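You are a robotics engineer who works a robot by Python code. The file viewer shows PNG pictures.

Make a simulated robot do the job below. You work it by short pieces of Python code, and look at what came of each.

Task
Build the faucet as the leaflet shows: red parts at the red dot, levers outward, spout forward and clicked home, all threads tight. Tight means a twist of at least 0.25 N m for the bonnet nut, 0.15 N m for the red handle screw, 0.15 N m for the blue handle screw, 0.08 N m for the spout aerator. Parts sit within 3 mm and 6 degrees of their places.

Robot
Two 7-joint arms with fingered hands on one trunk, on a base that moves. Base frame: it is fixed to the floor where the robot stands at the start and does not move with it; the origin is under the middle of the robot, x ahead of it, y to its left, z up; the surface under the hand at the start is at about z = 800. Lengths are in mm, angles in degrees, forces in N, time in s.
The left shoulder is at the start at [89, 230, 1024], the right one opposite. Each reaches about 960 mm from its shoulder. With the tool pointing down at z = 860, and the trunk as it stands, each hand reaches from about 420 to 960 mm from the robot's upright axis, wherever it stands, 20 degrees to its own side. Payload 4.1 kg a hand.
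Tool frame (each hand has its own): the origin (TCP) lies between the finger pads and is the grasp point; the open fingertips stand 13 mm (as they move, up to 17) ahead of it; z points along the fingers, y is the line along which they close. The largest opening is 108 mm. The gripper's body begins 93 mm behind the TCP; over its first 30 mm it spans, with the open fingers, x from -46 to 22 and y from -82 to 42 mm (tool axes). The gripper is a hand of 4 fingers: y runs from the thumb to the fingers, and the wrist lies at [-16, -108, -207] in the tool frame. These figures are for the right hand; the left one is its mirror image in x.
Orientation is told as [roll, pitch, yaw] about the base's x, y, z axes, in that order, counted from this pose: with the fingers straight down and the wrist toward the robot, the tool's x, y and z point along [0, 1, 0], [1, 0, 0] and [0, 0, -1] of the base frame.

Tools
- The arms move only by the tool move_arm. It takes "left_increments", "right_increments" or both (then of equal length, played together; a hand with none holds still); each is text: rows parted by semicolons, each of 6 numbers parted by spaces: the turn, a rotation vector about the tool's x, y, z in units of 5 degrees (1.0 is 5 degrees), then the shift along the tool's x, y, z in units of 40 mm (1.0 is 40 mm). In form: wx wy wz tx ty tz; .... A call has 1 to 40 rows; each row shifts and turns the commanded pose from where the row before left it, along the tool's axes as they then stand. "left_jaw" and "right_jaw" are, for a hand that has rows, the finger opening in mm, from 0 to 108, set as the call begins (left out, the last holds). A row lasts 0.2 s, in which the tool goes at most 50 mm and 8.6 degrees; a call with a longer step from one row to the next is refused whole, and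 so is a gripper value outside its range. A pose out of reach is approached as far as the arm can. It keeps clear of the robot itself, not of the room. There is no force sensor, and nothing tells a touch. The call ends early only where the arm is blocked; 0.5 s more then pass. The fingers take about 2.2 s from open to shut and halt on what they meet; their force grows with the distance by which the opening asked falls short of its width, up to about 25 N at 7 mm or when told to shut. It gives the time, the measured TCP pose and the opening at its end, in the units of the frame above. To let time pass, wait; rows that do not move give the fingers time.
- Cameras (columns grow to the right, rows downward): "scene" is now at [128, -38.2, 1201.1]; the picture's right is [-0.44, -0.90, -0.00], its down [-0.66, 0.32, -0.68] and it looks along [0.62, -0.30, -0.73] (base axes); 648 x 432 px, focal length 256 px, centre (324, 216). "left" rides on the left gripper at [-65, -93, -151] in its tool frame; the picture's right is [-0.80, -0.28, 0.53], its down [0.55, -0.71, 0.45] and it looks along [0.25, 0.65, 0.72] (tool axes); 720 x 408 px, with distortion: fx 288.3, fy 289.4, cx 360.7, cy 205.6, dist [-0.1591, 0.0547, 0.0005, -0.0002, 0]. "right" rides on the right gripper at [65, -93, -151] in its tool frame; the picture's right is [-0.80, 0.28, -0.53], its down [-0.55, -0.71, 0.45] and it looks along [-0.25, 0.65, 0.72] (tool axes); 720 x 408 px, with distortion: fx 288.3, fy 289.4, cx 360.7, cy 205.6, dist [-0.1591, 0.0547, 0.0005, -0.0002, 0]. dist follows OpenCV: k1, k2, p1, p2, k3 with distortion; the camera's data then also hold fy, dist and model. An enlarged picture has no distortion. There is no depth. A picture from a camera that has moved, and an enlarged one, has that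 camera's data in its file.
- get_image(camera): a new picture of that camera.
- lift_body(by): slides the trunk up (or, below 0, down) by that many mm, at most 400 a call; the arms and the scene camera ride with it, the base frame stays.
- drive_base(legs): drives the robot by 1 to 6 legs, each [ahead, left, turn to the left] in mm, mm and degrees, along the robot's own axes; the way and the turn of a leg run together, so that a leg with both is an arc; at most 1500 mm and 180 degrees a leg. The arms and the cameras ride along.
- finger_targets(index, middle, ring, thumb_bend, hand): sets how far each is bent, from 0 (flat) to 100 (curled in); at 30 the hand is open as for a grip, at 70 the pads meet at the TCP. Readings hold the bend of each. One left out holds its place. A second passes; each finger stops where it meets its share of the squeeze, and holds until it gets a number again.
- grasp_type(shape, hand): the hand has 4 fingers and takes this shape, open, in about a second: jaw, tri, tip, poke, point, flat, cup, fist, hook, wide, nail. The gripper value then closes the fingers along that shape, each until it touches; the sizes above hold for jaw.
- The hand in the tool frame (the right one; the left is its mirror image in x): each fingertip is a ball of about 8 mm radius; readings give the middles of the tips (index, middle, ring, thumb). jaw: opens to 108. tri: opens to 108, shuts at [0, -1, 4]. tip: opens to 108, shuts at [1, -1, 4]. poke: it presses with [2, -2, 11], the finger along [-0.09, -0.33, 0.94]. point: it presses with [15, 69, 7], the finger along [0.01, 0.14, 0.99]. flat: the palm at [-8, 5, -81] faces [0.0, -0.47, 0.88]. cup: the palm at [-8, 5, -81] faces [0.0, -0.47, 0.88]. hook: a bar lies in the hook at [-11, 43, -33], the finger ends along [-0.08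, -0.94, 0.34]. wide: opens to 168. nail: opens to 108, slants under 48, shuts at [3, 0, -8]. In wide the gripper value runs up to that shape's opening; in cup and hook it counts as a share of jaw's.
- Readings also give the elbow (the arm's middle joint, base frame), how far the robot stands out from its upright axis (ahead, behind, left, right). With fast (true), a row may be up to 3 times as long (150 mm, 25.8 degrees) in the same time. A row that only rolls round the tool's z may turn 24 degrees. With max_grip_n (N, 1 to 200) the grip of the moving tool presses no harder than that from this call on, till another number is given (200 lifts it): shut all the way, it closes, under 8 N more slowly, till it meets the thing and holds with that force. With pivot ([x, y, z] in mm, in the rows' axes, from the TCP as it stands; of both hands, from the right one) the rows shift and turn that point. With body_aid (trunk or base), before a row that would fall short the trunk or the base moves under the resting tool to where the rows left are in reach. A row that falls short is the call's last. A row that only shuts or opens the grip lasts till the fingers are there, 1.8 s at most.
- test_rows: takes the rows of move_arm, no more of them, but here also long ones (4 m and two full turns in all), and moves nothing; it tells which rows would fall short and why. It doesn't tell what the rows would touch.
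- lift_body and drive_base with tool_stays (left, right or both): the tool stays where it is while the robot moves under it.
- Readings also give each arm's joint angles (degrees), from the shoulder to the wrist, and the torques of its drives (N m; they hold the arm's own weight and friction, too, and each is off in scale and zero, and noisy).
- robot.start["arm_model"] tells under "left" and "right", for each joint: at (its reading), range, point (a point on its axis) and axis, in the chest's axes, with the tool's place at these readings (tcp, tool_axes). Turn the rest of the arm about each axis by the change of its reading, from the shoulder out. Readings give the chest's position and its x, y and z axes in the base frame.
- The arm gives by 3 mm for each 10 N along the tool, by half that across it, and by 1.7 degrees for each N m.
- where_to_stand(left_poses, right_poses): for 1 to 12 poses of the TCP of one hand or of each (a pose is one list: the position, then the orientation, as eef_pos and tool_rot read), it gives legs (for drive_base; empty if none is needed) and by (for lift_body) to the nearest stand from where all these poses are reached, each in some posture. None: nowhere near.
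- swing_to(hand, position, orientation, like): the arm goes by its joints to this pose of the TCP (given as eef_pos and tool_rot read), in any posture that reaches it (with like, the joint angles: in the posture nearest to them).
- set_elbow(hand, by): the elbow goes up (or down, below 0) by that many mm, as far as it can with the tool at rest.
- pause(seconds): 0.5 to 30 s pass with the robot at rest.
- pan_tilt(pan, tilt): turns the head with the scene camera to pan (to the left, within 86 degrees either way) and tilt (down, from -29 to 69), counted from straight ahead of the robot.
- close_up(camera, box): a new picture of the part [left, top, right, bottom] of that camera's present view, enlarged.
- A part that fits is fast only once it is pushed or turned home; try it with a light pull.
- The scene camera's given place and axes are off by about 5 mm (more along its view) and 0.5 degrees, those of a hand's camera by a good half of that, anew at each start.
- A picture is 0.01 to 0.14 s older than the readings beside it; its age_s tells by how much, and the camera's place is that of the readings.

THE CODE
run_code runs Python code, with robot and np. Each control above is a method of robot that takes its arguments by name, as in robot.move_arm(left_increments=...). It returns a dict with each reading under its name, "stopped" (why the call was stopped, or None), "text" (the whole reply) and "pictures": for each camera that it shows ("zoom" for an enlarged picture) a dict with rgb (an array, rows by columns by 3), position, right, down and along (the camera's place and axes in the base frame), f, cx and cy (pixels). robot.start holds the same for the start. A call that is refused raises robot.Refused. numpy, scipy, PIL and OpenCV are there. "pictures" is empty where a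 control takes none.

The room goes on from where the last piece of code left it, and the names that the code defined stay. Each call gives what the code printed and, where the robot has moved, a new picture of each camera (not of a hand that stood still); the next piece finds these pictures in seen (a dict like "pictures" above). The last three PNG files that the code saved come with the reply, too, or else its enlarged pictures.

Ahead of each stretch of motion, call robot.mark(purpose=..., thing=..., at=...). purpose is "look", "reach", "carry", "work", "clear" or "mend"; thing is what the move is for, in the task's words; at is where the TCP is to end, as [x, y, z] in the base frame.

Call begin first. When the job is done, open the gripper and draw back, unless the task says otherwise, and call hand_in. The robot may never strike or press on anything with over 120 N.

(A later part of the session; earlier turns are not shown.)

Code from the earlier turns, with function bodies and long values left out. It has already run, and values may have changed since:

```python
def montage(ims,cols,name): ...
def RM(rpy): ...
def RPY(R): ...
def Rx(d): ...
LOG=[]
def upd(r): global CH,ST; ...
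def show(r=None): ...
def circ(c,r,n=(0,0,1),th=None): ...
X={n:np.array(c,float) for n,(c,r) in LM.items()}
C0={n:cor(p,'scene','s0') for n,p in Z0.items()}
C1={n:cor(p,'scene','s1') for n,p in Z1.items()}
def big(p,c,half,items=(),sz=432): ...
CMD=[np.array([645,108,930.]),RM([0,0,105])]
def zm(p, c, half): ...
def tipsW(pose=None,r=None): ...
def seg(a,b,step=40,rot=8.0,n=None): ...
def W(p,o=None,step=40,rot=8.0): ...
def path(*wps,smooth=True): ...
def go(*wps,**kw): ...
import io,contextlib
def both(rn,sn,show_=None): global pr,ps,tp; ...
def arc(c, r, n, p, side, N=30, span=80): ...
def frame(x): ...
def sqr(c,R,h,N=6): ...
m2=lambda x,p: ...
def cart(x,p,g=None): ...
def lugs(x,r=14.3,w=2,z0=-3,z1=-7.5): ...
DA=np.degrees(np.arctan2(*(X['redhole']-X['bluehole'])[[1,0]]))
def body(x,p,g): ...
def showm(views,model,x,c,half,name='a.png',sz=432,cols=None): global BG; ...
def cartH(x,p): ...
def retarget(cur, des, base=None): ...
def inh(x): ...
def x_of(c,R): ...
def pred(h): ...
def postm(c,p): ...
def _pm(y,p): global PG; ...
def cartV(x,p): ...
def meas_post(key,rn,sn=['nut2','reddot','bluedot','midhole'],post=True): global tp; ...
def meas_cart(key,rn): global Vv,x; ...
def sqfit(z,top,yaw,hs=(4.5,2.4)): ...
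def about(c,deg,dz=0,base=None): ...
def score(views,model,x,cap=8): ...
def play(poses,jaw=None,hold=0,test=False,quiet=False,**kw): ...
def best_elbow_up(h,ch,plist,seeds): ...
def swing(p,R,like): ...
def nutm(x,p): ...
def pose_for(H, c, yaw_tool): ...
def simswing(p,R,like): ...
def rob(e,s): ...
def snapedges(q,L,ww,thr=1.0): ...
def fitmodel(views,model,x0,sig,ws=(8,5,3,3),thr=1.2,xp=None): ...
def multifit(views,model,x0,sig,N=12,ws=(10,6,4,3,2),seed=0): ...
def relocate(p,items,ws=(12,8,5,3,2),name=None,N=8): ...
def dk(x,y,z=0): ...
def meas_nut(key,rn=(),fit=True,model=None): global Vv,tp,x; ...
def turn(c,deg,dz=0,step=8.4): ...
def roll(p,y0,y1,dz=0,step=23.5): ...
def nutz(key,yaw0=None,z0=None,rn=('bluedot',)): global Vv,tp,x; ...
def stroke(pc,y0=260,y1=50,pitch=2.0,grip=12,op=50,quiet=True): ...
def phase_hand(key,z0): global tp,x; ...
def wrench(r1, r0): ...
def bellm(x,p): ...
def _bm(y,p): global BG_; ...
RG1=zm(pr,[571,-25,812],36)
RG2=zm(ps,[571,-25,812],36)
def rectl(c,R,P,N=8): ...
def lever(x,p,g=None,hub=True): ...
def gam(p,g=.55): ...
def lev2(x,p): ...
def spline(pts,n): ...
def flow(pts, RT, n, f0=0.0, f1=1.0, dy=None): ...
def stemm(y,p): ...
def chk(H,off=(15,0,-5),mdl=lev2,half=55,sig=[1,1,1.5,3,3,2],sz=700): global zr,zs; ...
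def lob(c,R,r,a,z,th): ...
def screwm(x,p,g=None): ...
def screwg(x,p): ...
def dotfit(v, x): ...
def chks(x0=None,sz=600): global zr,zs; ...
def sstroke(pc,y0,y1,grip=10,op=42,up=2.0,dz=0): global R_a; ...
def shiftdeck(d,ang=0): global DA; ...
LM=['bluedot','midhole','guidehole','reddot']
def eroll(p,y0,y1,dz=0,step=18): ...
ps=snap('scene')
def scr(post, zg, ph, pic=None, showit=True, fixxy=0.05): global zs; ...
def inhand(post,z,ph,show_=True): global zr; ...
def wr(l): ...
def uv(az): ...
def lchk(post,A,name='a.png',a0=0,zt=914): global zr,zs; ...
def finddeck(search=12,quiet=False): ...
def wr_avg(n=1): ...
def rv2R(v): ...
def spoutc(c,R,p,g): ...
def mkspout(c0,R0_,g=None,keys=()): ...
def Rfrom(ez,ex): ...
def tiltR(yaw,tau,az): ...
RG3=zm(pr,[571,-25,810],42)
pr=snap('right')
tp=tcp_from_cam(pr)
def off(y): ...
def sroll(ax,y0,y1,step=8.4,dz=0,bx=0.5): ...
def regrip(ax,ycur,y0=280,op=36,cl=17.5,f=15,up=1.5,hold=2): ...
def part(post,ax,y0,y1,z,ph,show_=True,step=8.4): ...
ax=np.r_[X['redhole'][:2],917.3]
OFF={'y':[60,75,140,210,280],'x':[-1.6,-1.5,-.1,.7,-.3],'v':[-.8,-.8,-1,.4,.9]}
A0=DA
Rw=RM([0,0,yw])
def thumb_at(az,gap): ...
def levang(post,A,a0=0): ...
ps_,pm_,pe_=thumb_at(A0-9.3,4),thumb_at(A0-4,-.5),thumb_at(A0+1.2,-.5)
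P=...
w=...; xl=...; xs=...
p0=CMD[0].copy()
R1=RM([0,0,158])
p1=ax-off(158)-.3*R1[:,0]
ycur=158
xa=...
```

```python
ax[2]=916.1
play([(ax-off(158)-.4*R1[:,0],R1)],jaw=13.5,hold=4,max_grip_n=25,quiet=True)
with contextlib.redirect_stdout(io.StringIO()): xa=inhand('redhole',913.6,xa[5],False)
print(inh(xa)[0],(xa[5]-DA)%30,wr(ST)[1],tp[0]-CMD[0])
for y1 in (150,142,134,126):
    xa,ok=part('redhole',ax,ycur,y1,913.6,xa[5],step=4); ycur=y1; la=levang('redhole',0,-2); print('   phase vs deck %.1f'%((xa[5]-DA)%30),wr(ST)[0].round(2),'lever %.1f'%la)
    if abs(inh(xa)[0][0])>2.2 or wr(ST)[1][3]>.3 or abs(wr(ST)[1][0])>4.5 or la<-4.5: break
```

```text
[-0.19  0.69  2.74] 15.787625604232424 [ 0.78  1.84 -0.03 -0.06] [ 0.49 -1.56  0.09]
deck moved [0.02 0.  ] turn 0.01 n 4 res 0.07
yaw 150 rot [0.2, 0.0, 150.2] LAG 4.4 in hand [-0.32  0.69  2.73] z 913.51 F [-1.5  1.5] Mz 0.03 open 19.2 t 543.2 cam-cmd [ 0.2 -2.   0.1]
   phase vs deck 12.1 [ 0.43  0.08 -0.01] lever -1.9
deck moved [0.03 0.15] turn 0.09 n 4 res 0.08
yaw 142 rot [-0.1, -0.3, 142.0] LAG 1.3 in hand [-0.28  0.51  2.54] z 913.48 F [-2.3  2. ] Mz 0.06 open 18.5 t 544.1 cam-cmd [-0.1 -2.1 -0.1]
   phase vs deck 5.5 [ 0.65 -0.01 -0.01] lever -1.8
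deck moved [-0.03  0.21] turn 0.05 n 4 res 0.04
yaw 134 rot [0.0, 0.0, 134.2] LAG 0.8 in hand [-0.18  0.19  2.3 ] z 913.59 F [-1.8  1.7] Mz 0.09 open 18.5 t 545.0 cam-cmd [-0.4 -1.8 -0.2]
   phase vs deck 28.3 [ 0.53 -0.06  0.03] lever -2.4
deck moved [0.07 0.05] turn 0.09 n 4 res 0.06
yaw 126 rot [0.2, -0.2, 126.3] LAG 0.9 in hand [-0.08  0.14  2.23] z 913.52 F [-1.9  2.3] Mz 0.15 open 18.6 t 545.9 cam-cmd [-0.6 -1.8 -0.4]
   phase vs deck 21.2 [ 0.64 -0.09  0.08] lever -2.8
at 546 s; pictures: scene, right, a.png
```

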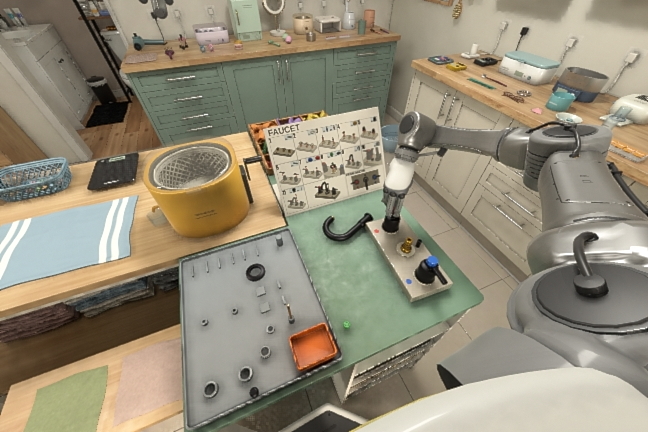

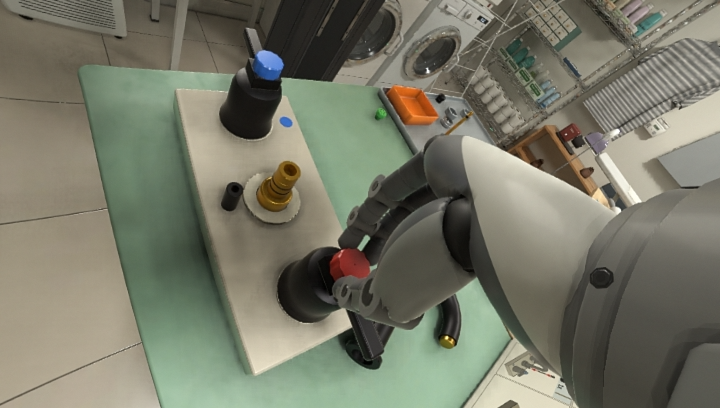

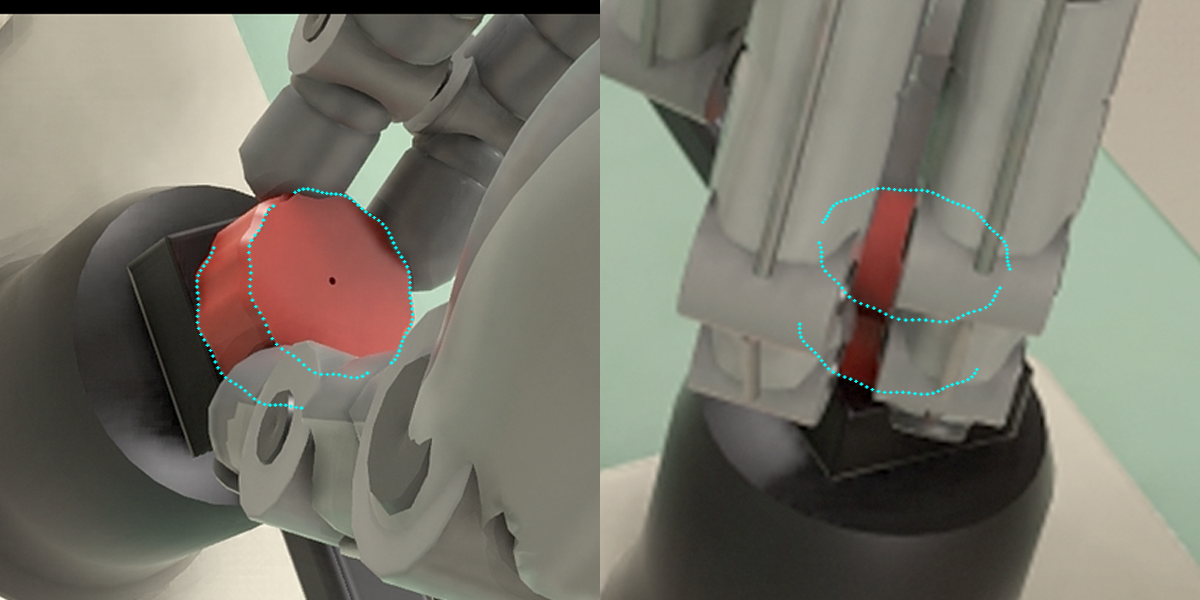

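```python
for y1 in (118,111,104):
    xa,ok=part('redhole',ax,ycur,y1,913.5,xa[5],step=4); ycur=y1; la=levang('redhole',0,-3); print('   phase vs deck %.1f'%((xa[5]-DA)%30),wr(ST)[0].round(2),'lever %.1f'%la)
    if abs(inh(xa)[0][0])>2.2 or wr(ST)[1][3]>.28 or abs(wr(ST)[1][0])>4.5 or la<-4.6: break
```

```text
deck moved [0.09 0.01] turn 0.04 n 4 res 0.04
yaw 118 rot [0.2, 0.0, 118.7] LAG 3.1 in hand [0.08 0.52 2.42] z 913.37 F [-2.5  1.1] Mz 0.24 open 18.5 t 546.8 cam-cmd [-0.6 -1.8 -0.3]
   phase vs deck 16.2 [ 0.57 -0.45  0.11] lever -2.8
deck moved [0.   0.21] turn 0.05 n 4 res 0.04
yaw 111 rot [-0.1, -0.3, 111.6] LAG 3.1 in hand [0.1  0.42 2.59] z 913.50 F [-1.6  1.3] Mz 0.24 open 18.9 t 547.7 cam-cmd [-0.8 -1.7 -0. ]
   phase vs deck 12.3 [ 0.48 -0.3   0.15] lever -2.4
deck moved [ 0.17 -0.07] turn 0.04 n 4 res 0.02
yaw 104 rot [0.1, -0.4, 104.4] LAG 4.3 in hand [0.18 0.21 2.25] z 913.48 F [-1.6  1.5] Mz 0.29 open 18.9 t 548.6 cam-cmd [-1.  -1.5 -0.4]
   phase vs deck 9.6 [ 0.51 -0.37  0.19] lever -7.3
at 549 s; pictures: scene, right, a.png
```

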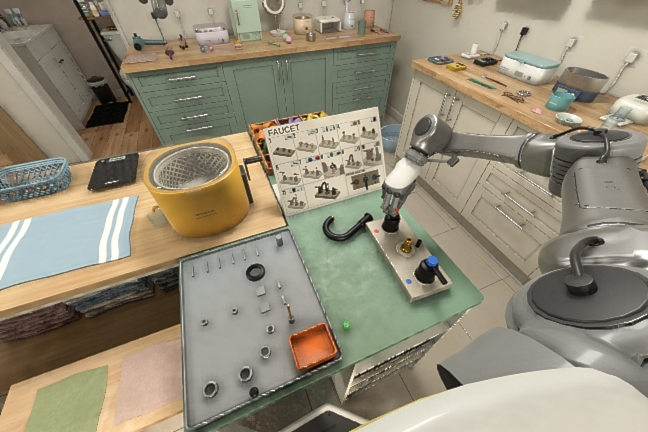

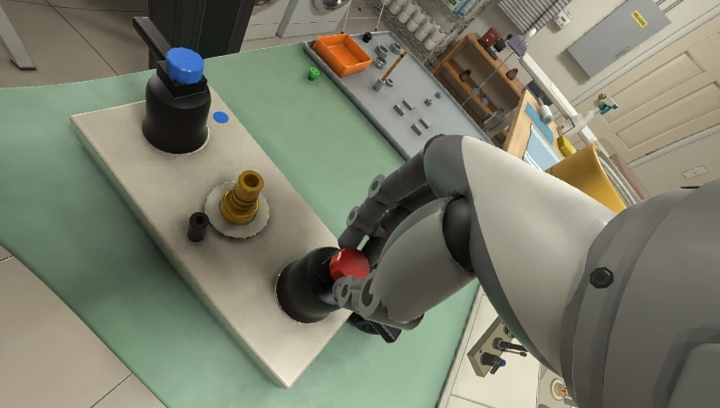

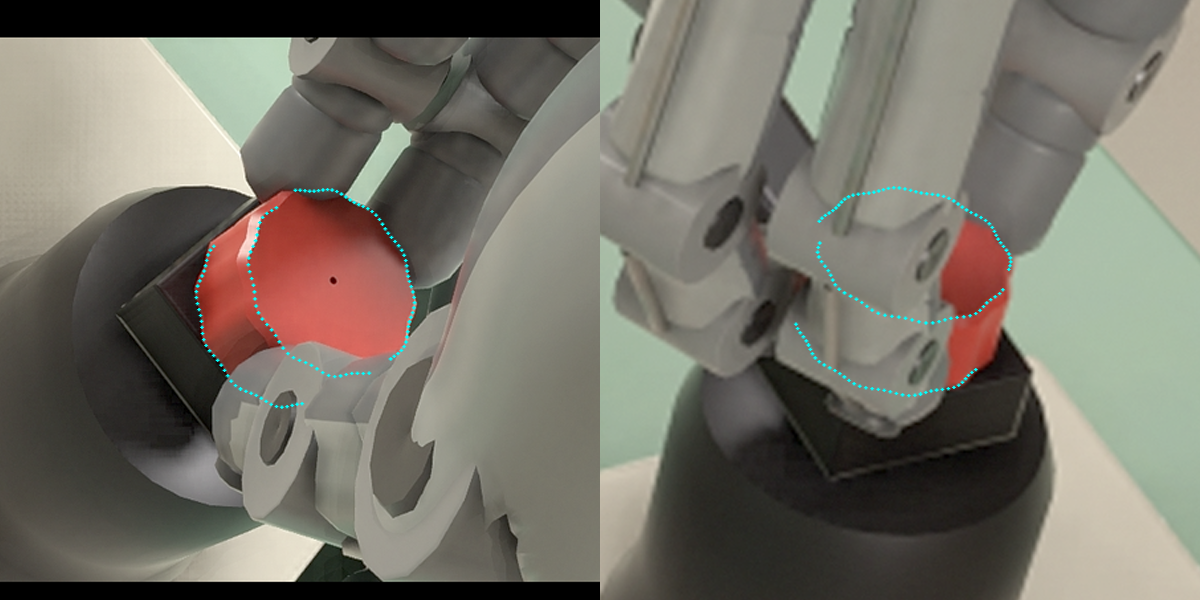

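```python
p0=CMD[0].copy()
robot.mark(purpose='clear',thing='red handle screw',at=(p0+[0,30,45]).round(1).tolist())
play([tuple(CMD)]+path(W(p0+[0,0,10],step=10),W(p0+[2,10,30],step=22),W(p0+[5,60,45],step=28)),jaw=40)
xl,xs=lchk('redhole',0,a0=-2,zt=913.5,name='b.png'); XRl=xl
print('blue lever',levang('bluehole',180,-3))
RG5=zm(ps,[571,-25,810],42)
montage([gam(v,.6)['rgb'] for v in (RG3,RG5,RG1,RG2)],2,'a.png')
```

```text
t 551.3 pos [537.2, -401.4, 961.3] rot [0.2, -0.2, 104.0] open 37.4 stop None
  q [48.7, 77.3, -64.1, 78.0, -51.5, 77.4, 75.7] elbow [256.0, -580.0, 1238.4] chest [5.7, -3.0, 1263.1]
  tips [[10.1, 26.5, 6.3], [-8.8, 26.9, 4.9], [-26.8, -8.2, -59.8], [-1.8, -27.9, 3.4]] bend [55.0, 55.0, 95.0, 56.0] tq [14.8, 13.22, 9.39, -1.61, 1.5, 0.34, 0.06]
  cmd [ 537.45 -402.21  961.1 ] [  0.   0. 104.] dev [-0.25  0.81  0.2 ]
deck moved [-0.01  0.01] turn 0.07 n 4 res 0.10
   r415 corr [ 1.89  0.33  0.4  -0.04  0.04 -0.02] used ['bluedot', 'midhole', 'guidehole', 'reddot'] bad []
   s416 corr [ 0.04 -0.01 -0.04  0.01  0.    0.02] used ['bluedot', 'midhole', 'guidehole', 'reddot'] bad []
tcp by cam [ 536.46 -402.75  961.78] [  0.07  -0.22 104.05] vs cmd [-0.99 -0.54  0.68]
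  score 4.86 [ 530.98 -463.21  902.05    0.21    0.15   -8.64]
  score 4.83 [ 531.15 -463.25  902.06   -0.03    0.27   -8.44]
lever vs deck -2.1
  score 7.47 [ 531.06 -463.6   913.66    0.5     0.39   33.55]
  score 7.46 [ 531.07 -463.59  913.65    0.46    0.36    3.82]
screw phase vs deck 10.1
blue lever -2.036058213420432
at 551 s; pictures: scene, right, b.png, a.png
```

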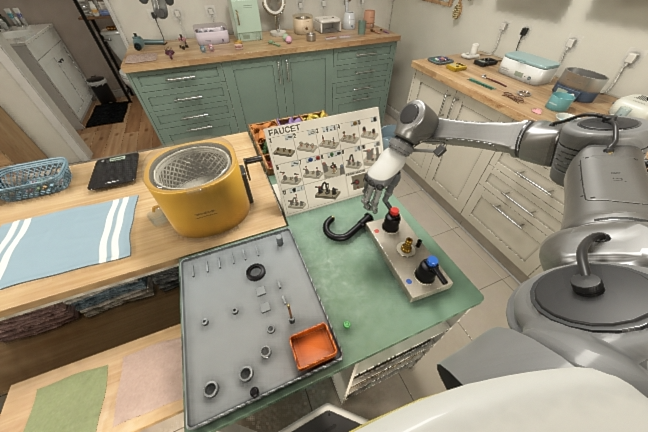

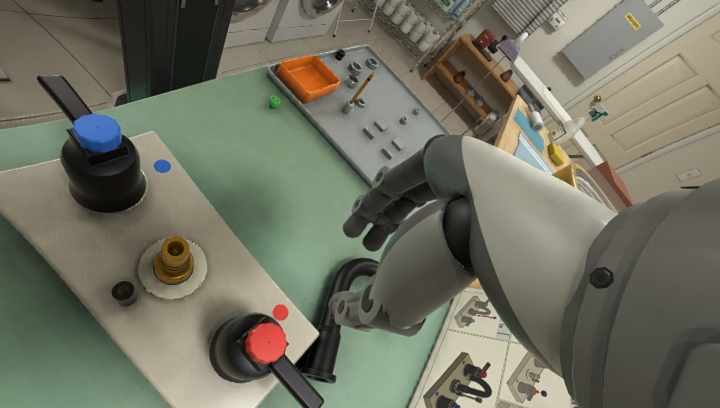

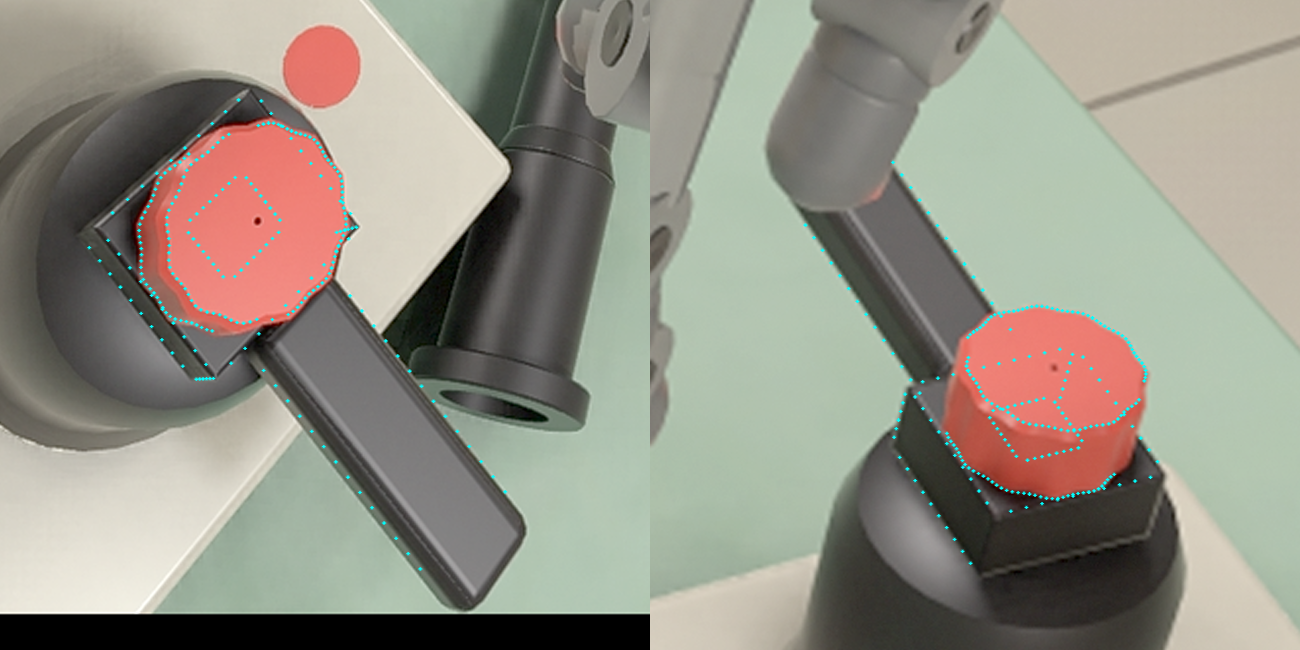

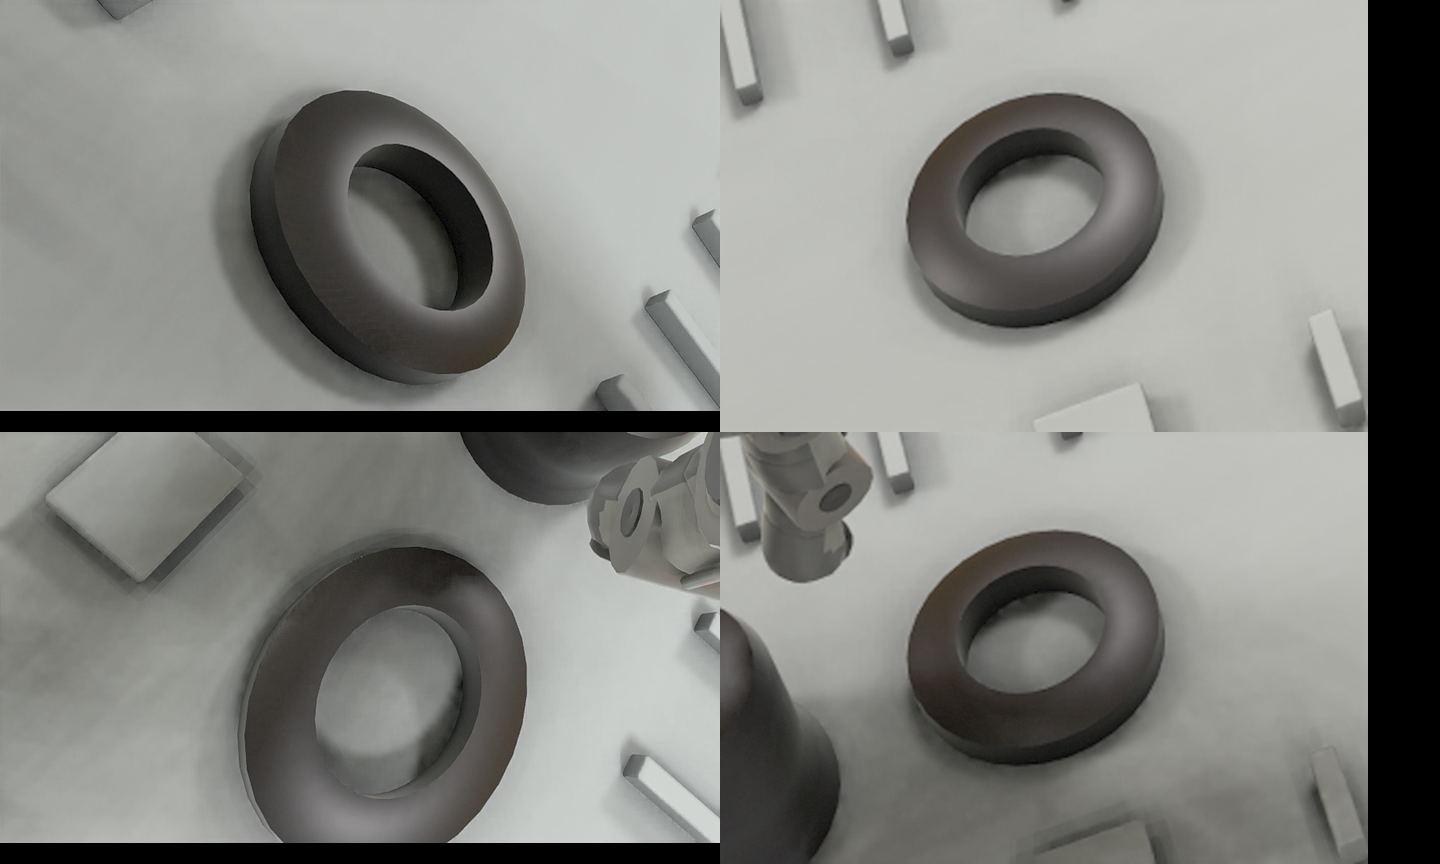

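```python
RGp=dict(ri=15.8,h=10,ro=27.5,ho=6)
def ringm(x,p,g=None):
    g=g or RGp; c,R=frame(np.r_[x[:5],0]); n=R[:,2]   # c = centre of the underside
    th=np.linspace(0,2*np.pi,50,endpoint=False)
    return [circ(c+g['h']*n,g['ri'],n,th),circ(c+g['ho']*n,g['ro'],n,th),arc(c,g['ro'],n,p,1,24,65),arc(c,g['ri'],n,p,-1,14,50)]
m=lambda x,p:ringm(np.r_[x[:2],803.1,0,0],p,dict(zip(RGp,x[2:])))
V=[gam(v,.6) for v in (RG5,RG2,C0['ring'],C1['ring'])]
y=multifit(V,m,[571,-25,15.8,10,27.5,6],[1.5,1.5,.5,1,.7,1],N=8)
montage([big(v,[571,-25,808],36,[np.concatenate(m(y,v))],400)['img'] for v in V+[gam(RG3,.6),gam(RG1,.6)]],3,'a.png')
for l in LOG:
    if l['time_s']<70: print(l['time_s'],l['right_shape'],l['right_opening'],l['right_eef_pos'],l['right_tool_rot'],l['right_fingertips'][0],l['right_fingertips'][3],l['right_bend'])
```

```text
score 6.50 [575.75 -23.77  16.27  11.11  27.99   0.17]
  score 5.29 [575.6  -23.73  13.45   6.15  27.8   -0.07]
3.0 jaw 107.8 [470.2, -520.5, 1342.1] [0.2, 0.2, 0.0] [9.9, 61.1, 3.8] [-7.3, -60.5, 2.0] [30.0, 30.0, 30.0, 30.0]
3.9 tri 105.3 [470.1, -520.1, 1342.6] [0.2, 0.1, 0.0] [10.2, 60.1, 3.7] [-7.3, -60.5, 2.0] [30.0, 30.0, 93.0, 31.0]
8.9 tri 105.3 [644.8, 108.1, 929.9] [-0.2, 0.1, 105.1] [10.2, 60.1, 3.7] [-7.3, -60.5, 2.0] [30.0, 30.0, 95.0, 31.0]
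10.4 tri 55.2 [656.1, 123.1, 844.5] [0.2, -0.2, 98.9] [8.9, 35.4, 3.9] [-3.5, -34.0, 2.9] [49.0, 49.0, 95.0, 50.0]
11.5 tri 67.1 [657.4, 122.4, 832.7] [0.0, 0.1, 98.8] [9.4, 41.4, 5.0] [-4.4, -41.3, 3.2] [45.0, 45.0, 95.0, 45.0]
12.8 tri 62.4 [658.3, 120.5, 820.1] [-0.1, -0.2, 98.9] [8.7, 39.2, 4.4] [-3.6, -40.6, 2.9] [47.0, 49.0, 95.0, 46.0]
13.9 tri 49.2 [658.0, 123.0, 817.9] [-0.1, -0.1, 98.9] [9.7, 30.6, 4.0] [-2.1, -34.1, 2.8] [53.0, 52.0, 96.0, 51.0]
14.8 tri 46.6 [659.1, 122.2, 834.7] [-0.1, 0.2, 98.8] [8.4, 29.8, 3.5] [-2.1, -34.1, 2.8] [54.0, 53.0, 100.0, 53.0]
19.6 tri 47.4 [520.4, -467.6, 884.8] [-0.1, 0.2, 59.9] [9.9, 29.5, 4.0] [-2.1, -34.1, 2.8] [54.0, 53.0, 100.0, 53.0]
20.5 tri 47.1 [521.1, -466.3, 876.4] [-0.1, 0.2, 59.9] [9.2, 30.4, 4.5] [-2.1, -34.1, 2.8] [54.0, 53.0, 100.0, 53.0]
22.2 tri 47.3 [521.0, -464.7, 846.4] [-0.1, 0.1, 59.9] [9.2, 30.4, 4.5] [-2.1, -34.1, 2.8] [54.0, 54.0, 100.0, 53.0]
24.5 tri 68.4 [521.4, -464.9, 894.4] [0.0, 0.1, 59.9] [8.3, 42.0, 4.5] [-4.7, -41.3, 3.4] [45.0, 45.0, 95.0, 45.0]
28.5 tri 68.5 [654.0, 44.6, 831.7] [-0.1, -0.3, 93.0] [8.3, 42.0, 4.5] [-4.7, -41.3, 3.4] [44.0, 45.0, 95.0, 45.0]
29.6 tri 68.6 [655.2, 47.7, 818.1] [0.0, -0.3, 93.0] [8.3, 42.0, 4.5] [-4.7, -41.3, 3.4] [44.0, 45.0, 95.0, 45.0]
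30.5 tri 51.6 [655.2, 47.7, 818.2] [-0.1, -0.2, 93.0] [9.4, 30.7, 4.4] [-2.9, -35.9, 3.1] [52.0, 53.0, 95.0, 49.0]
31.4 tri 46.9 [654.9, 48.8, 834.8] [-0.1, -0.2, 93.0] [8.4, 30.2, 4.4] [-3.2, -34.2, 2.2] [54.0, 54.0, 98.0, 51.0]
36.2 tri 46.6 [331.9, -485.5, 878.0] [0.2, 0.1, 64.9] [10.3, 28.5, 3.6] [-3.2, -34.2, 2.2] [54.0, 54.0, 100.0, 52.0]
38.1 tri 46.6 [333.0, -483.1, 845.7] [0.2, 0.0, 64.8] [10.3, 28.5, 3.6] [-3.2, -34.2, 2.2] [54.0, 55.0, 100.0, 53.0]
40.4 tri 67.6 [333.2, -482.8, 901.0] [0.1, 0.1, 64.9] [8.4, 41.9, 4.2] [-3.7, -43.1, 2.3] [45.0, 44.0, 95.0, 45.0]
43.6 tri 67.5 [616.4, -78.3, 892.6] [-0.1, 0.0, 91.8] [8.4, 41.9, 4.2] [-4.6, -42.3, 2.3] [45.0, 45.0, 95.0, 45.0]
44.5 nail 102.8 [616.4, -78.8, 892.6] [-0.1, -0.1, 91.8] [1.1, 61.1, 2.8] [-7.2, -61.0, 2.0] [31.0, 90.0, 95.0, 19.0]
46.2 nail 66.0 [615.8, -79.0, 844.4] [-0.1, 0.0, 91.8] [0.2, 40.0, 1.0] [-4.3, -40.6, -0.3] [47.0, 93.0, 95.0, 43.0]
47.6 nail 62.4 [615.1, -79.5, 813.0] [-0.1, -0.1, 91.8] [-0.1, 37.8, -0.4] [-3.3, -39.5, -1.8] [50.0, 93.0, 95.0, 41.0]
48.3 nail 62.0 [615.3, -79.5, 812.7] [-0.1, 0.1, 91.7] [-0.1, 37.8, -0.4] [-3.9, -39.1, -2.2] [50.0, 93.0, 95.0, 41.0]
49.1 nail 47.5 [615.6, -79.1, 809.1] [-0.2, -0.1, 92.0] [0.4, 29.9, -6.8] [-2.3, -33.0, -7.8] [61.0, 93.0, 95.0, 34.0]
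50.0 nail 44.2 [616.6, -78.7, 815.9] [-0.2, -0.2, 92.0] [1.4, 28.3, -6.8] [-1.8, -31.7, -9.3] [61.0, 97.0, 99.0, 29.0]
55.3 nail 0.1 [427.6, -473.0, 890.2] [0.2, 0.0, 55.0] [2.6, 5.2, -6.4] [1.9, -8.3, -8.1] [74.0, 93.0, 95.0, 29.0]
57.6 nail 55.9 [450.9, -433.3, 843.4] [0.3, -0.1, 99.8] [0.2, 35.1, -3.8] [-2.5, -34.9, -5.6] [53.0, 93.0, 95.0, 34.0]
58.5 nail 55.2 [451.2, -434.6, 836.2] [0.2, 0.4, 99.8] [0.2, 35.1, -3.8] [-3.9, -35.0, -5.7] [53.0, 93.0, 95.0, 34.0]
59.4 nail 46.7 [451.7, -435.1, 836.6] [0.1, 0.4, 99.9] [1.0, 29.2, -6.3] [-1.2, -32.9, -7.0] [60.0, 95.0, 97.0, 27.0]
60.2 nail 45.6 [451.9, -435.1, 840.2] [0.3, 0.0, 99.9] [-0.1, 29.2, -7.9] [-1.7, -32.1, -8.1] [61.0, 99.0, 100.0, 29.0]
62.9 nail 45.9 [425.3, -475.9, 860.6] [0.0, 0.0, 60.0] [0.7, 29.3, -7.9] [-1.7, -32.1, -8.1] [61.0, 100.0, 100.0, 29.0]
63.8 nail 45.9 [425.8, -475.4, 851.5] [0.0, 0.0, 60.0] [0.7, 29.3, -7.9] [-1.7, -32.1, -8.1] [61.0, 100.0, 100.0, 29.0]
66.6 nail 69.9 [424.6, -475.5, 911.6] [0.0, 0.1, 60.2] [0.1, 42.8, 2.2] [-5.1, -43.2, 1.6] [44.0, 93.0, 95.0, 45.0]
67.5 tri 102.1 [424.6, -475.5, 911.8] [0.0, 0.1, 60.2] [9.9, 61.1, 4.1] [-6.8, -59.6, 2.3] [31.0, 35.0, 95.0, 31.0]
at 551 s; pictures: a.png
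```

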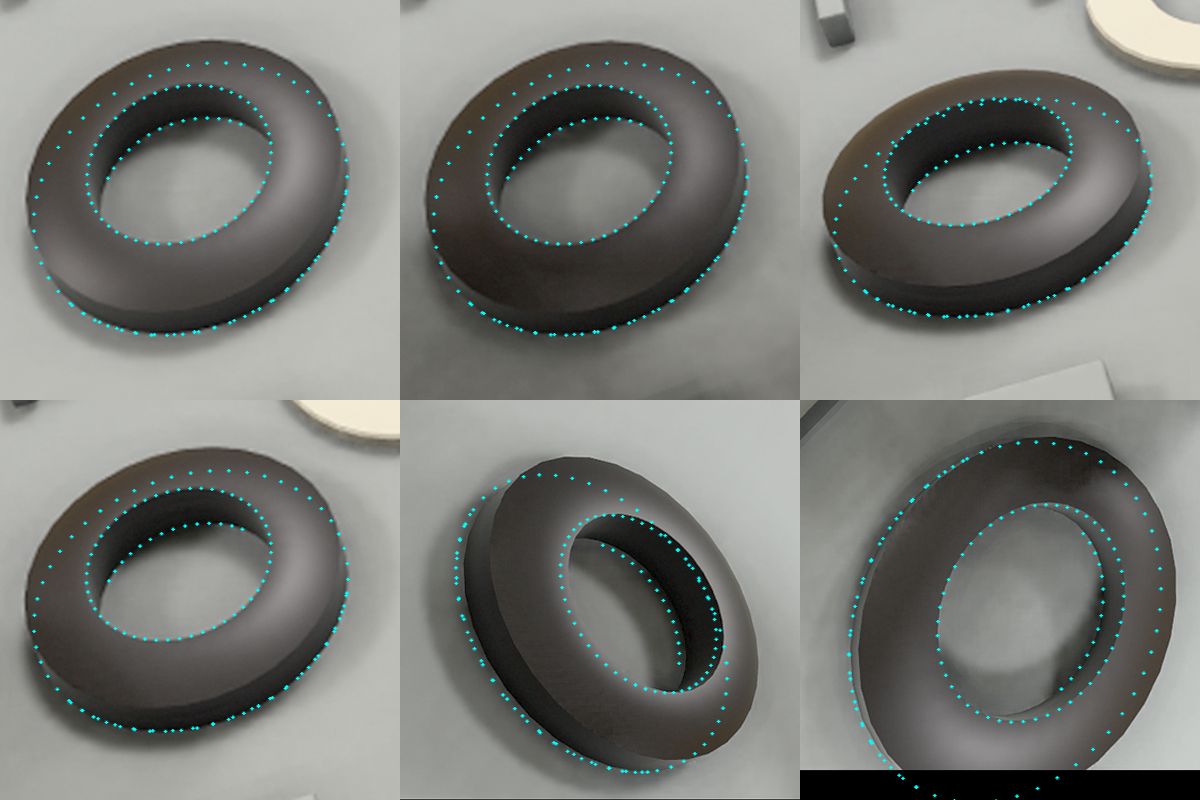

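```python
RGp=dict(ri=16.27,h=11.1,ro=28.0,ho=6.6)
y=multifit(V,m,[575.75,-23.77,16.27,11.1,28,6.6],[.3,.3,.2,.2,.2,.5],N=5,ws=(4,3,2)); RGp=dict(zip(RGp,y[2:])); cRG=np.r_[y[:2],803.1]
Rr=RM([0,0,120])@Rx(1.0); print('tips z',[(Rr@t)[2].round(2) for t in ([9,34,4.3],[-3,-36,2.9])])
pg=np.r_[cRG[:2],816.6]+Rr@[0.5,0.8,0]
robot.mark(purpose='reach',thing='black ring',at=pg.round(1).tolist())
play(flow([[552,-260,945],[570,-90,890],pg+[0,-4,40],pg+[0,0,18]],Rr,13,0,.8),jaw=69)
both([],LM)
zr=gam(zm(pr,cRG+[0,0,6],48),.6); zs=gam(zm(ps,cRG+[0,0,6],55),.6)
xg=multifit([zr],ringm,np.r_[cRG,0,0],[1,1,1,.3,.3],N=6); print('in tool',(xg[:3]-tp[0])@tp[1],'by scene',(cRG-tp[0])@tp[1])
showm([zr,zs],ringm,xg,cRG+[0,0,6],48,sz=600)
```

```text
score 7.35 [575.69 -23.79  16.28  11.2   27.86   7.73]
  score 7.35 [575.69 -23.79  16.27  11.18  27.85   7.72]
tips z [np.float64(-4.89), np.float64(-2.27)]
max step 42.7 max rot 1.54
t 554.4 pos [574.1, -22.5, 835.2] rot [0.3, 1.0, 120.3] open 67.7 stop None
  q [61.2, 31.2, -75.7, 64.1, -67.7, 65.9, 90.7] elbow [424.9, -349.3, 1124.2] chest [7.1, -1.3, 1263.6]
  tips [[10.0, 42.3, 4.9], [-9.9, 42.7, 4.9], [-26.8, -8.2, -59.8], [-3.6, -41.9, 3.3]] bend [44.0, 44.0, 95.0, 46.0] tq [20.43, 4.7, 8.78, 0.44, 1.5, 0.03, 0.04]
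  cmd [574.86 -23.35 834.59] [  0.   1. 120.] dev [-0.76  0.85  0.61]
   s418 corr [ 0.01  0.02 -0.03  0.    0.    0.01] used ['bluedot', 'midhole', 'guidehole', 'reddot'] bad []
tcp by cam [574.54 -24.4  833.57] [  0.29   1.   120.22] vs cmd [-0.32 -1.05 -1.01]
  score 6.47 [576.17 -25.08 802.32  -0.07   0.03]
  score 6.46 [576.17 -25.05 802.29  -0.08   0.01]
in tool [-1.23 -0.86 31.27] by scene [-1.45  0.48 30.46]
at 554 s; pictures: scene, right, a.png
```

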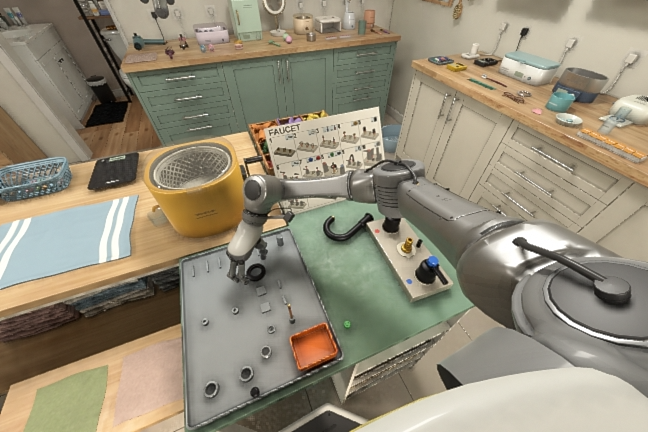

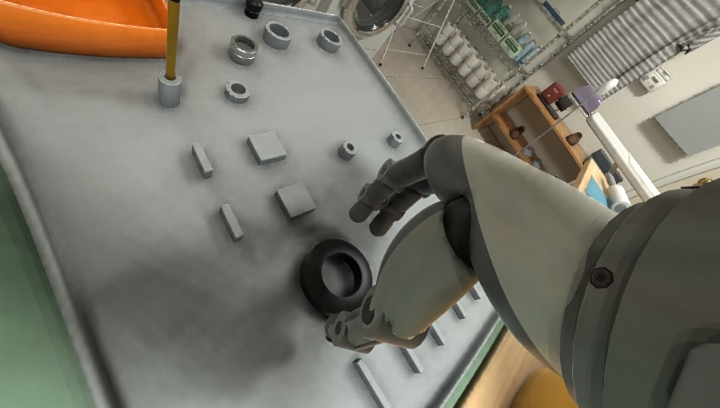

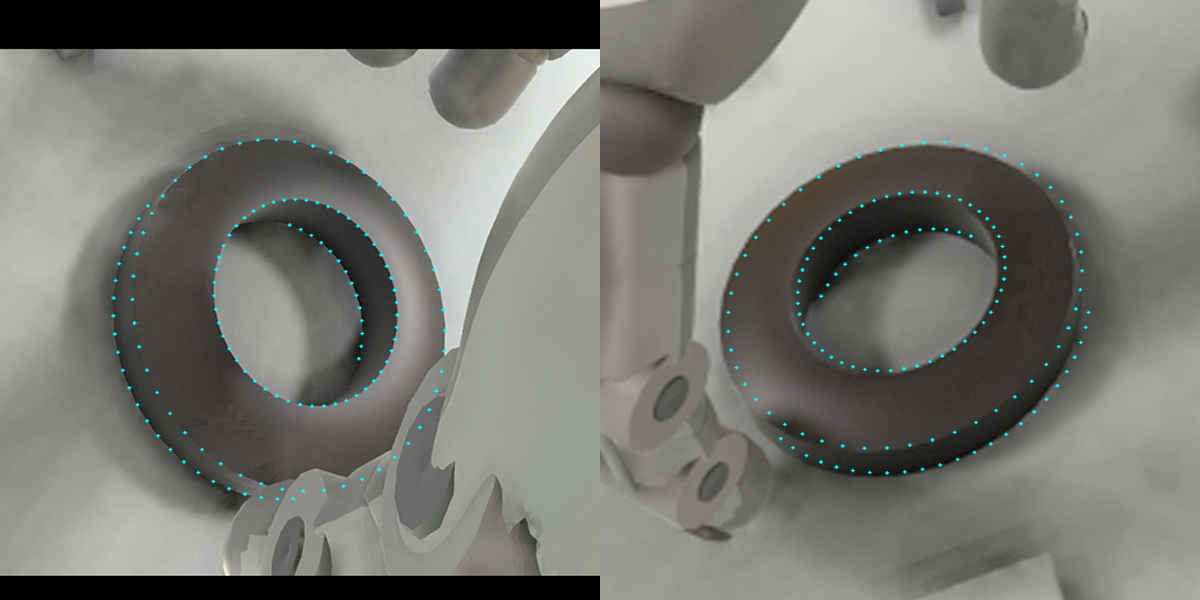

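```python
AE3=zm(pr,[357,12,812],22); KN3=zm(pr,[292,59,812],22); RD3=zm(pr,[397.3,-68.6,830],40); AE4=zm(ps,[357,12,812],22); KN4=zm(ps,[292,59,812],22)
Rr=RM([0,0,120])@Rx(-1.2); r0=ST
go(W(np.r_[CMD[0][:2]+[0.3,-0.5],822],Rr,step=8),W(np.r_[CMD[0][:2]+[0.3,-0.5],815.8],Rr,step=3.5)); print(wrench(ST,r0)[0])
play([],jaw=0,hold=3,max_grip_n=7)
robot.mark(purpose='carry',thing='black ring',at=[*X['midhole'][:2].round(1),849])
go(W(CMD[0]+[0,0,5],step=2.5),W(CMD[0]+[0,0,11],step=6))
def ringchk(x0,name='a.png'):
    global zr,zs
    both(LM if CMD[0][1]<-300 else [],LM); x0=np.array(x0,float)
    zr=gam(zm(pr,x0[:3]+[0,0,6],48),.6); zs=gam(zm(ps,x0[:3]+[0,0,6],52),.6)
    xg=multifit([zr,zs],ringm,x0,[1,1,1.5,2,2],N=6); print('in tool',(xg[:3]-tp[0])@tp[1])
    showm([zr,zs],ringm,xg,x0[:3]+[0,0,6],46,sz=600,name=name); return xg
xg=ringchk(np.r_[cRG+[0,0,10],0,0])
```

```text
t 555.5 pos [573.8, -22.5, 817.5] rot [0.2, -1.1, 120.2] open 67.7 stop None
  q [59.2, 29.9, -75.0, 60.6, -66.1, 66.2, 86.7] elbow [418.0, -343.7, 1109.1] chest [5.3, -0.0, 1262.5]
  tips [[10.0, 42.3, 4.9], [-9.9, 42.7, 4.9], [-26.8, -8.2, -59.8], [-3.6, -41.9, 3.3]] bend [44.0, 44.0, 95.0, 46.0] tq [19.84, 3.61, 7.21, -0.04, 1.15, 0.0, -0.02]
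  cmd [575.16 -23.85 815.8 ] [  0.   -1.2 120. ] dev [-1.36  1.35  1.7 ]
[ 0.78  1.34 -3.32 -0.15  0.23  0.2 ]
t 556.6 pos [574.3, -24.8, 819.1] rot [0.3, -0.9, 120.2] open 51.0 stop None
  q [59.3, 29.9, -75.1, 60.7, -66.2, 66.1, 86.8] elbow [419.3, -347.6, 1111.7] chest [5.5, -0.1, 1262.4]
  tips [[10.1, 29.5, 5.6], [-8.6, 27.7, 4.2], [-26.8, -8.2, -59.8], [-3.7, -39.7, 3.3]] bend [54.0, 55.0, 95.0, 46.0] tq [18.39, 3.26, 7.3, 0.02, 1.27, 0.09, -0.07]
  cmd [575.16 -23.85 815.8 ] [  0.   -1.2 120. ] dev [-0.86 -0.95  3.3 ]
t 557.9 pos [574.8, -23.6, 826.6] rot [0.4, -1.3, 120.2] open 44.3 stop None
  q [59.7, 30.7, -74.8, 62.0, -66.0, 66.4, 87.7] elbow [418.5, -348.4, 1114.0] chest [5.8, -0.9, 1263.3]
  tips [[10.0, 24.7, 5.2], [-9.3, 25.4, 4.7], [-27.1, -6.0, -67.4], [-4.1, -39.1, 2.9]] bend [57.0, 57.0, 100.0, 51.0] tq [20.56, 3.8, 8.72, 0.31, 1.66, 0.21, 0.0]
  cmd [575.16 -23.85 826.8 ] [  0.   -1.2 120. ] dev [-0.36  0.25 -0.2 ]
   s420 corr [-0.    0.05 -0.    0.    0.    0.01] used ['bluedot', 'midhole', 'guidehole', 'reddot'] bad []
tcp by cam [574.38 -24.4  826.18] [  0.23  -1.29 120.19] vs cmd [-0.78 -0.55 -0.62]
  score 2.28 [575.6  -22.41 813.54  -2.63  -4.73]
  score 2.28 [575.89 -22.92 814.95  -2.13  -2.43]
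in tool [-2.11  0.82 12.65]
at 558 s; pictures: scene, right, a.png
```

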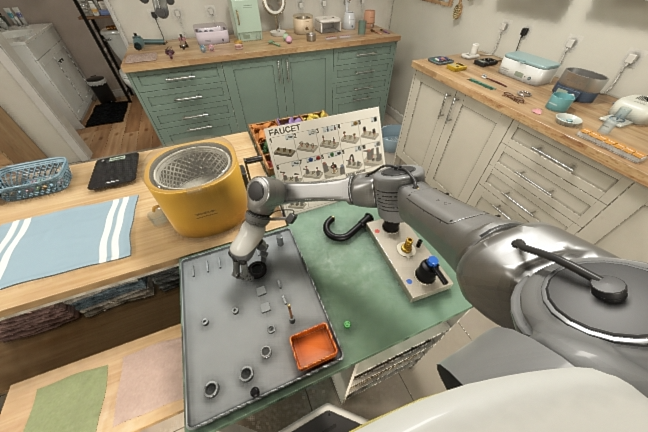

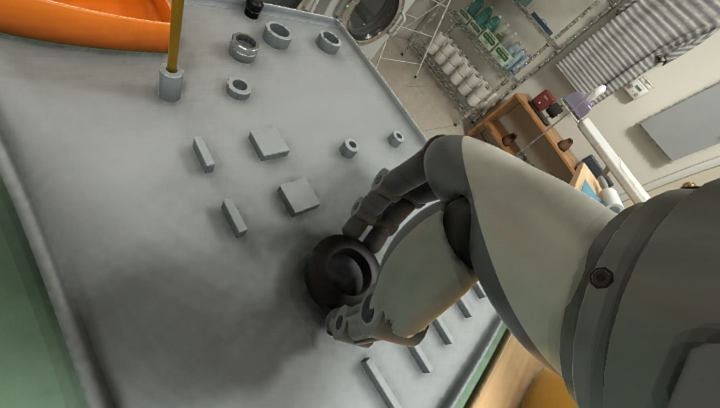

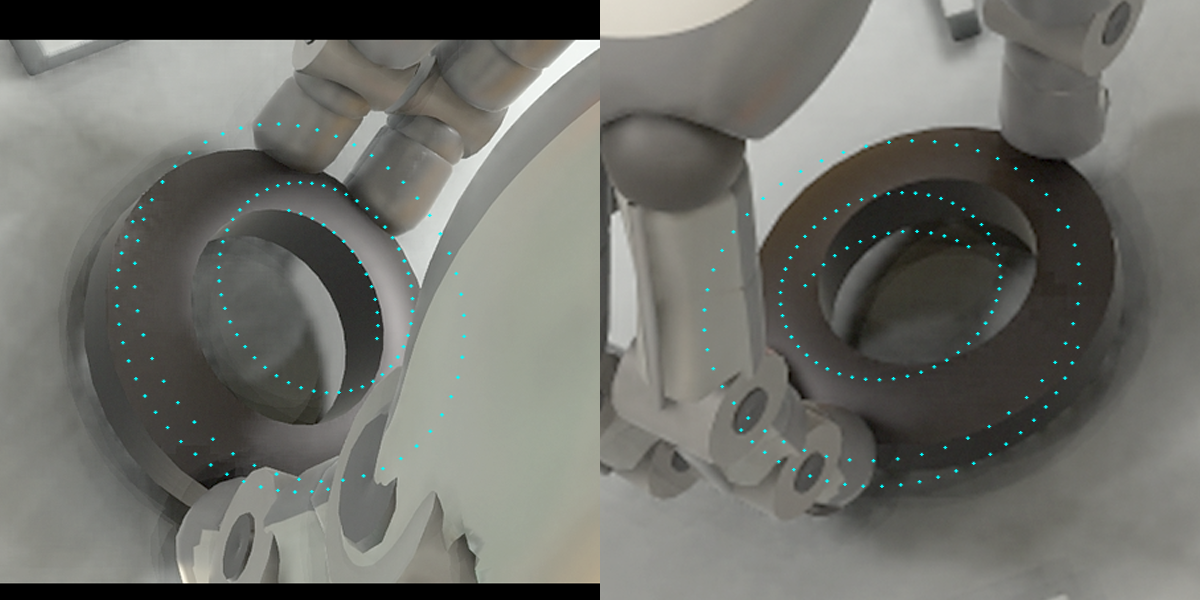

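```python
x0=np.r_[tp[0]+tp[1]@[-1.5,-7,15],0,0]
xg=multifit([zr,zs],ringm,x0,[1.5,1.5,2.5,3,3],N=14); print('in tool',(xg[:3]-tp[0])@tp[1])
T=tipsW(tp); c_,R_=frame(np.r_[xg,0]); print('tips over ring underside',((T-c_)@R_[:,2]).round(1),'radius',np.linalg.norm(((T-c_)@R_)[:,:2],axis=1).round(1))
showm([zr,zs],ringm,xg,x0[:3]+[0,0,6],46,sz=600)
```

```text
score 5.82 [576.56 -29.01 811.62  -1.24  -1.04]
  score 5.82 [576.55 -29.01 811.63  -1.25  -1.04]
in tool [ 0.38 -5.4  14.44]
tips over ring underside [10.1 10.  80.9 10.8] radius [31.3 32.2 30.2 34.2]
at 558 s; pictures: a.png
```

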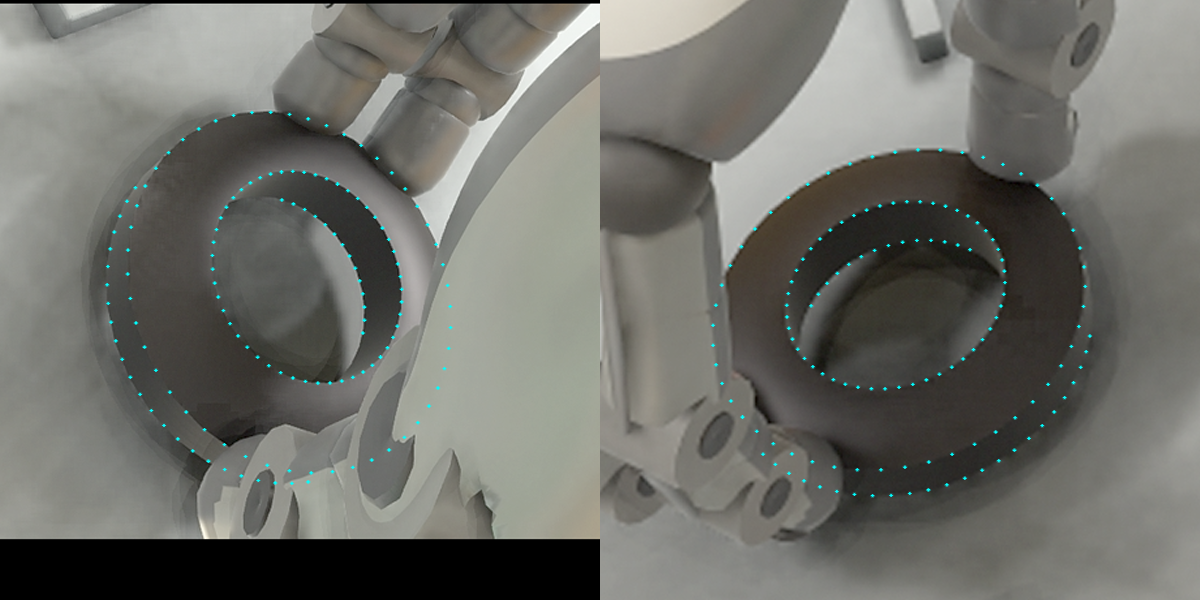

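```python
upd(robot.pause(seconds=1.5)); show()
xg2=ringchk(xg)
```

```text
t 559.4 pos [574.6, -23.6, 826.5] rot [0.4, -1.3, 120.2] open 44.3 stop None
  q [59.7, 30.7, -74.8, 62.0, -66.0, 66.4, 87.7] elbow [418.5, -348.4, 1114.0] chest [5.7, -0.9, 1263.4]
  tips [[10.0, 24.7, 5.2], [-9.3, 25.4, 4.7], [-27.2, -4.4, -71.0], [-4.1, -39.1, 2.9]] bend [57.0, 57.0, 100.0, 51.0] tq [21.02, 4.3, 8.63, 0.48, 1.64, 0.13, -0.02]
   s422 corr [-0.01  0.04 -0.    0.    0.01  0.01] used ['bluedot', 'midhole', 'guidehole', 'reddot'] bad []
tcp by cam [574.15 -24.31 826.07] [  0.24  -1.3  120.19] vs cmd [-1.01 -0.46 -0.73]
  score 5.75 [576.36 -29.1  811.66  -1.17  -1.  ]
  score 5.75 [576.36 -29.1  811.66  -1.17  -1.  ]
in tool [ 0.44 -5.58 14.29]
at 559 s; pictures: scene, a.png
```

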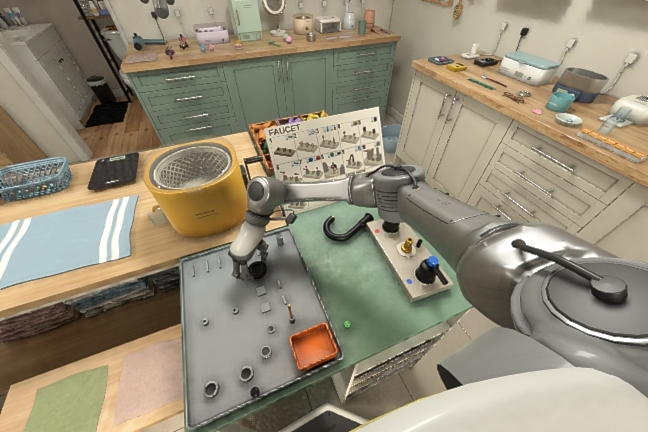

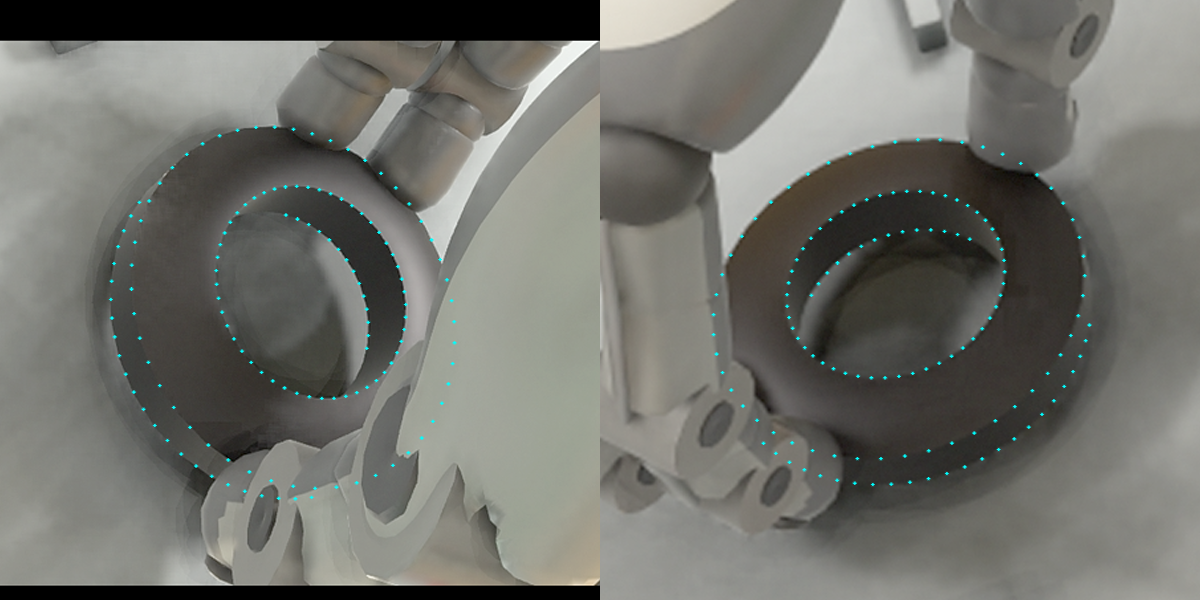

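```python
cur=frame(np.r_[xg2,0]); H=inh(np.r_[xg2,0]); PM=X['midhole'][:2]
pT,RT=retarget(cur,frame([*PM,889,0,0,0])); print(pT,RPY(RT))
P=flow([CMD[0]+[-8,-25,14],[520,-170,858],[470,-320,885],pT+[5,40,6],pT],RT,17)+seg((pT,RT),(pT+[0,0,-27],RT),step=8)
play(P)
xg=ringchk(np.r_[PM,862,0,0]); print(xg[:2]-PM)
```

```text
[ 435.83 -447.15  904.07] [  1.51  -0.91 119.97]
max step 35.7 max rot 0.09
t 564.1 pos [436.1, -447.5, 877.4] rot [1.8, -1.0, 120.0] open 43.3 stop None
  q [37.3, 80.9, -66.4, 81.9, -55.0, 78.5, 55.9] elbow [210.9, -596.5, 1226.2] chest [4.7, -2.4, 1263.1]
  tips [[10.0, 24.7, 5.2], [-8.7, 24.1, 5.0], [-27.2, -4.4, -71.0], [-4.1, -39.1, 2.9]] bend [57.0, 57.0, 100.0, 51.0] tq [12.21, 15.62, 8.46, -1.38, 1.39, 0.55, 0.03]
  cmd [ 435.83 -447.15  877.07] [  1.51  -0.91 119.97] dev [ 0.27 -0.35  0.33]
   r423 corr [-0.35 -0.71 -0.32 -0.03  0.05  0.05] used ['bluedot', 'midhole', 'guidehole'] bad []
   s424 corr [ 0.01 -0.03 -0.04  0.    0.01  0.01] used ['bluedot', 'guidehole', 'reddot'] bad []
tcp by cam [ 436.   -448.17  877.08] [  1.78  -0.94 120.  ] vs cmd [ 0.17 -1.02  0.01]
  score 4.61 [ 437.8  -453.47  862.25    0.92    0.84]
  score 4.59 [ 437.76 -453.42  862.2     1.07    0.82]
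in tool [ 0.63 -5.73 14.77]
[ 1.08 -0.8 ]
at 564 s; pictures: scene, right, a.png
```

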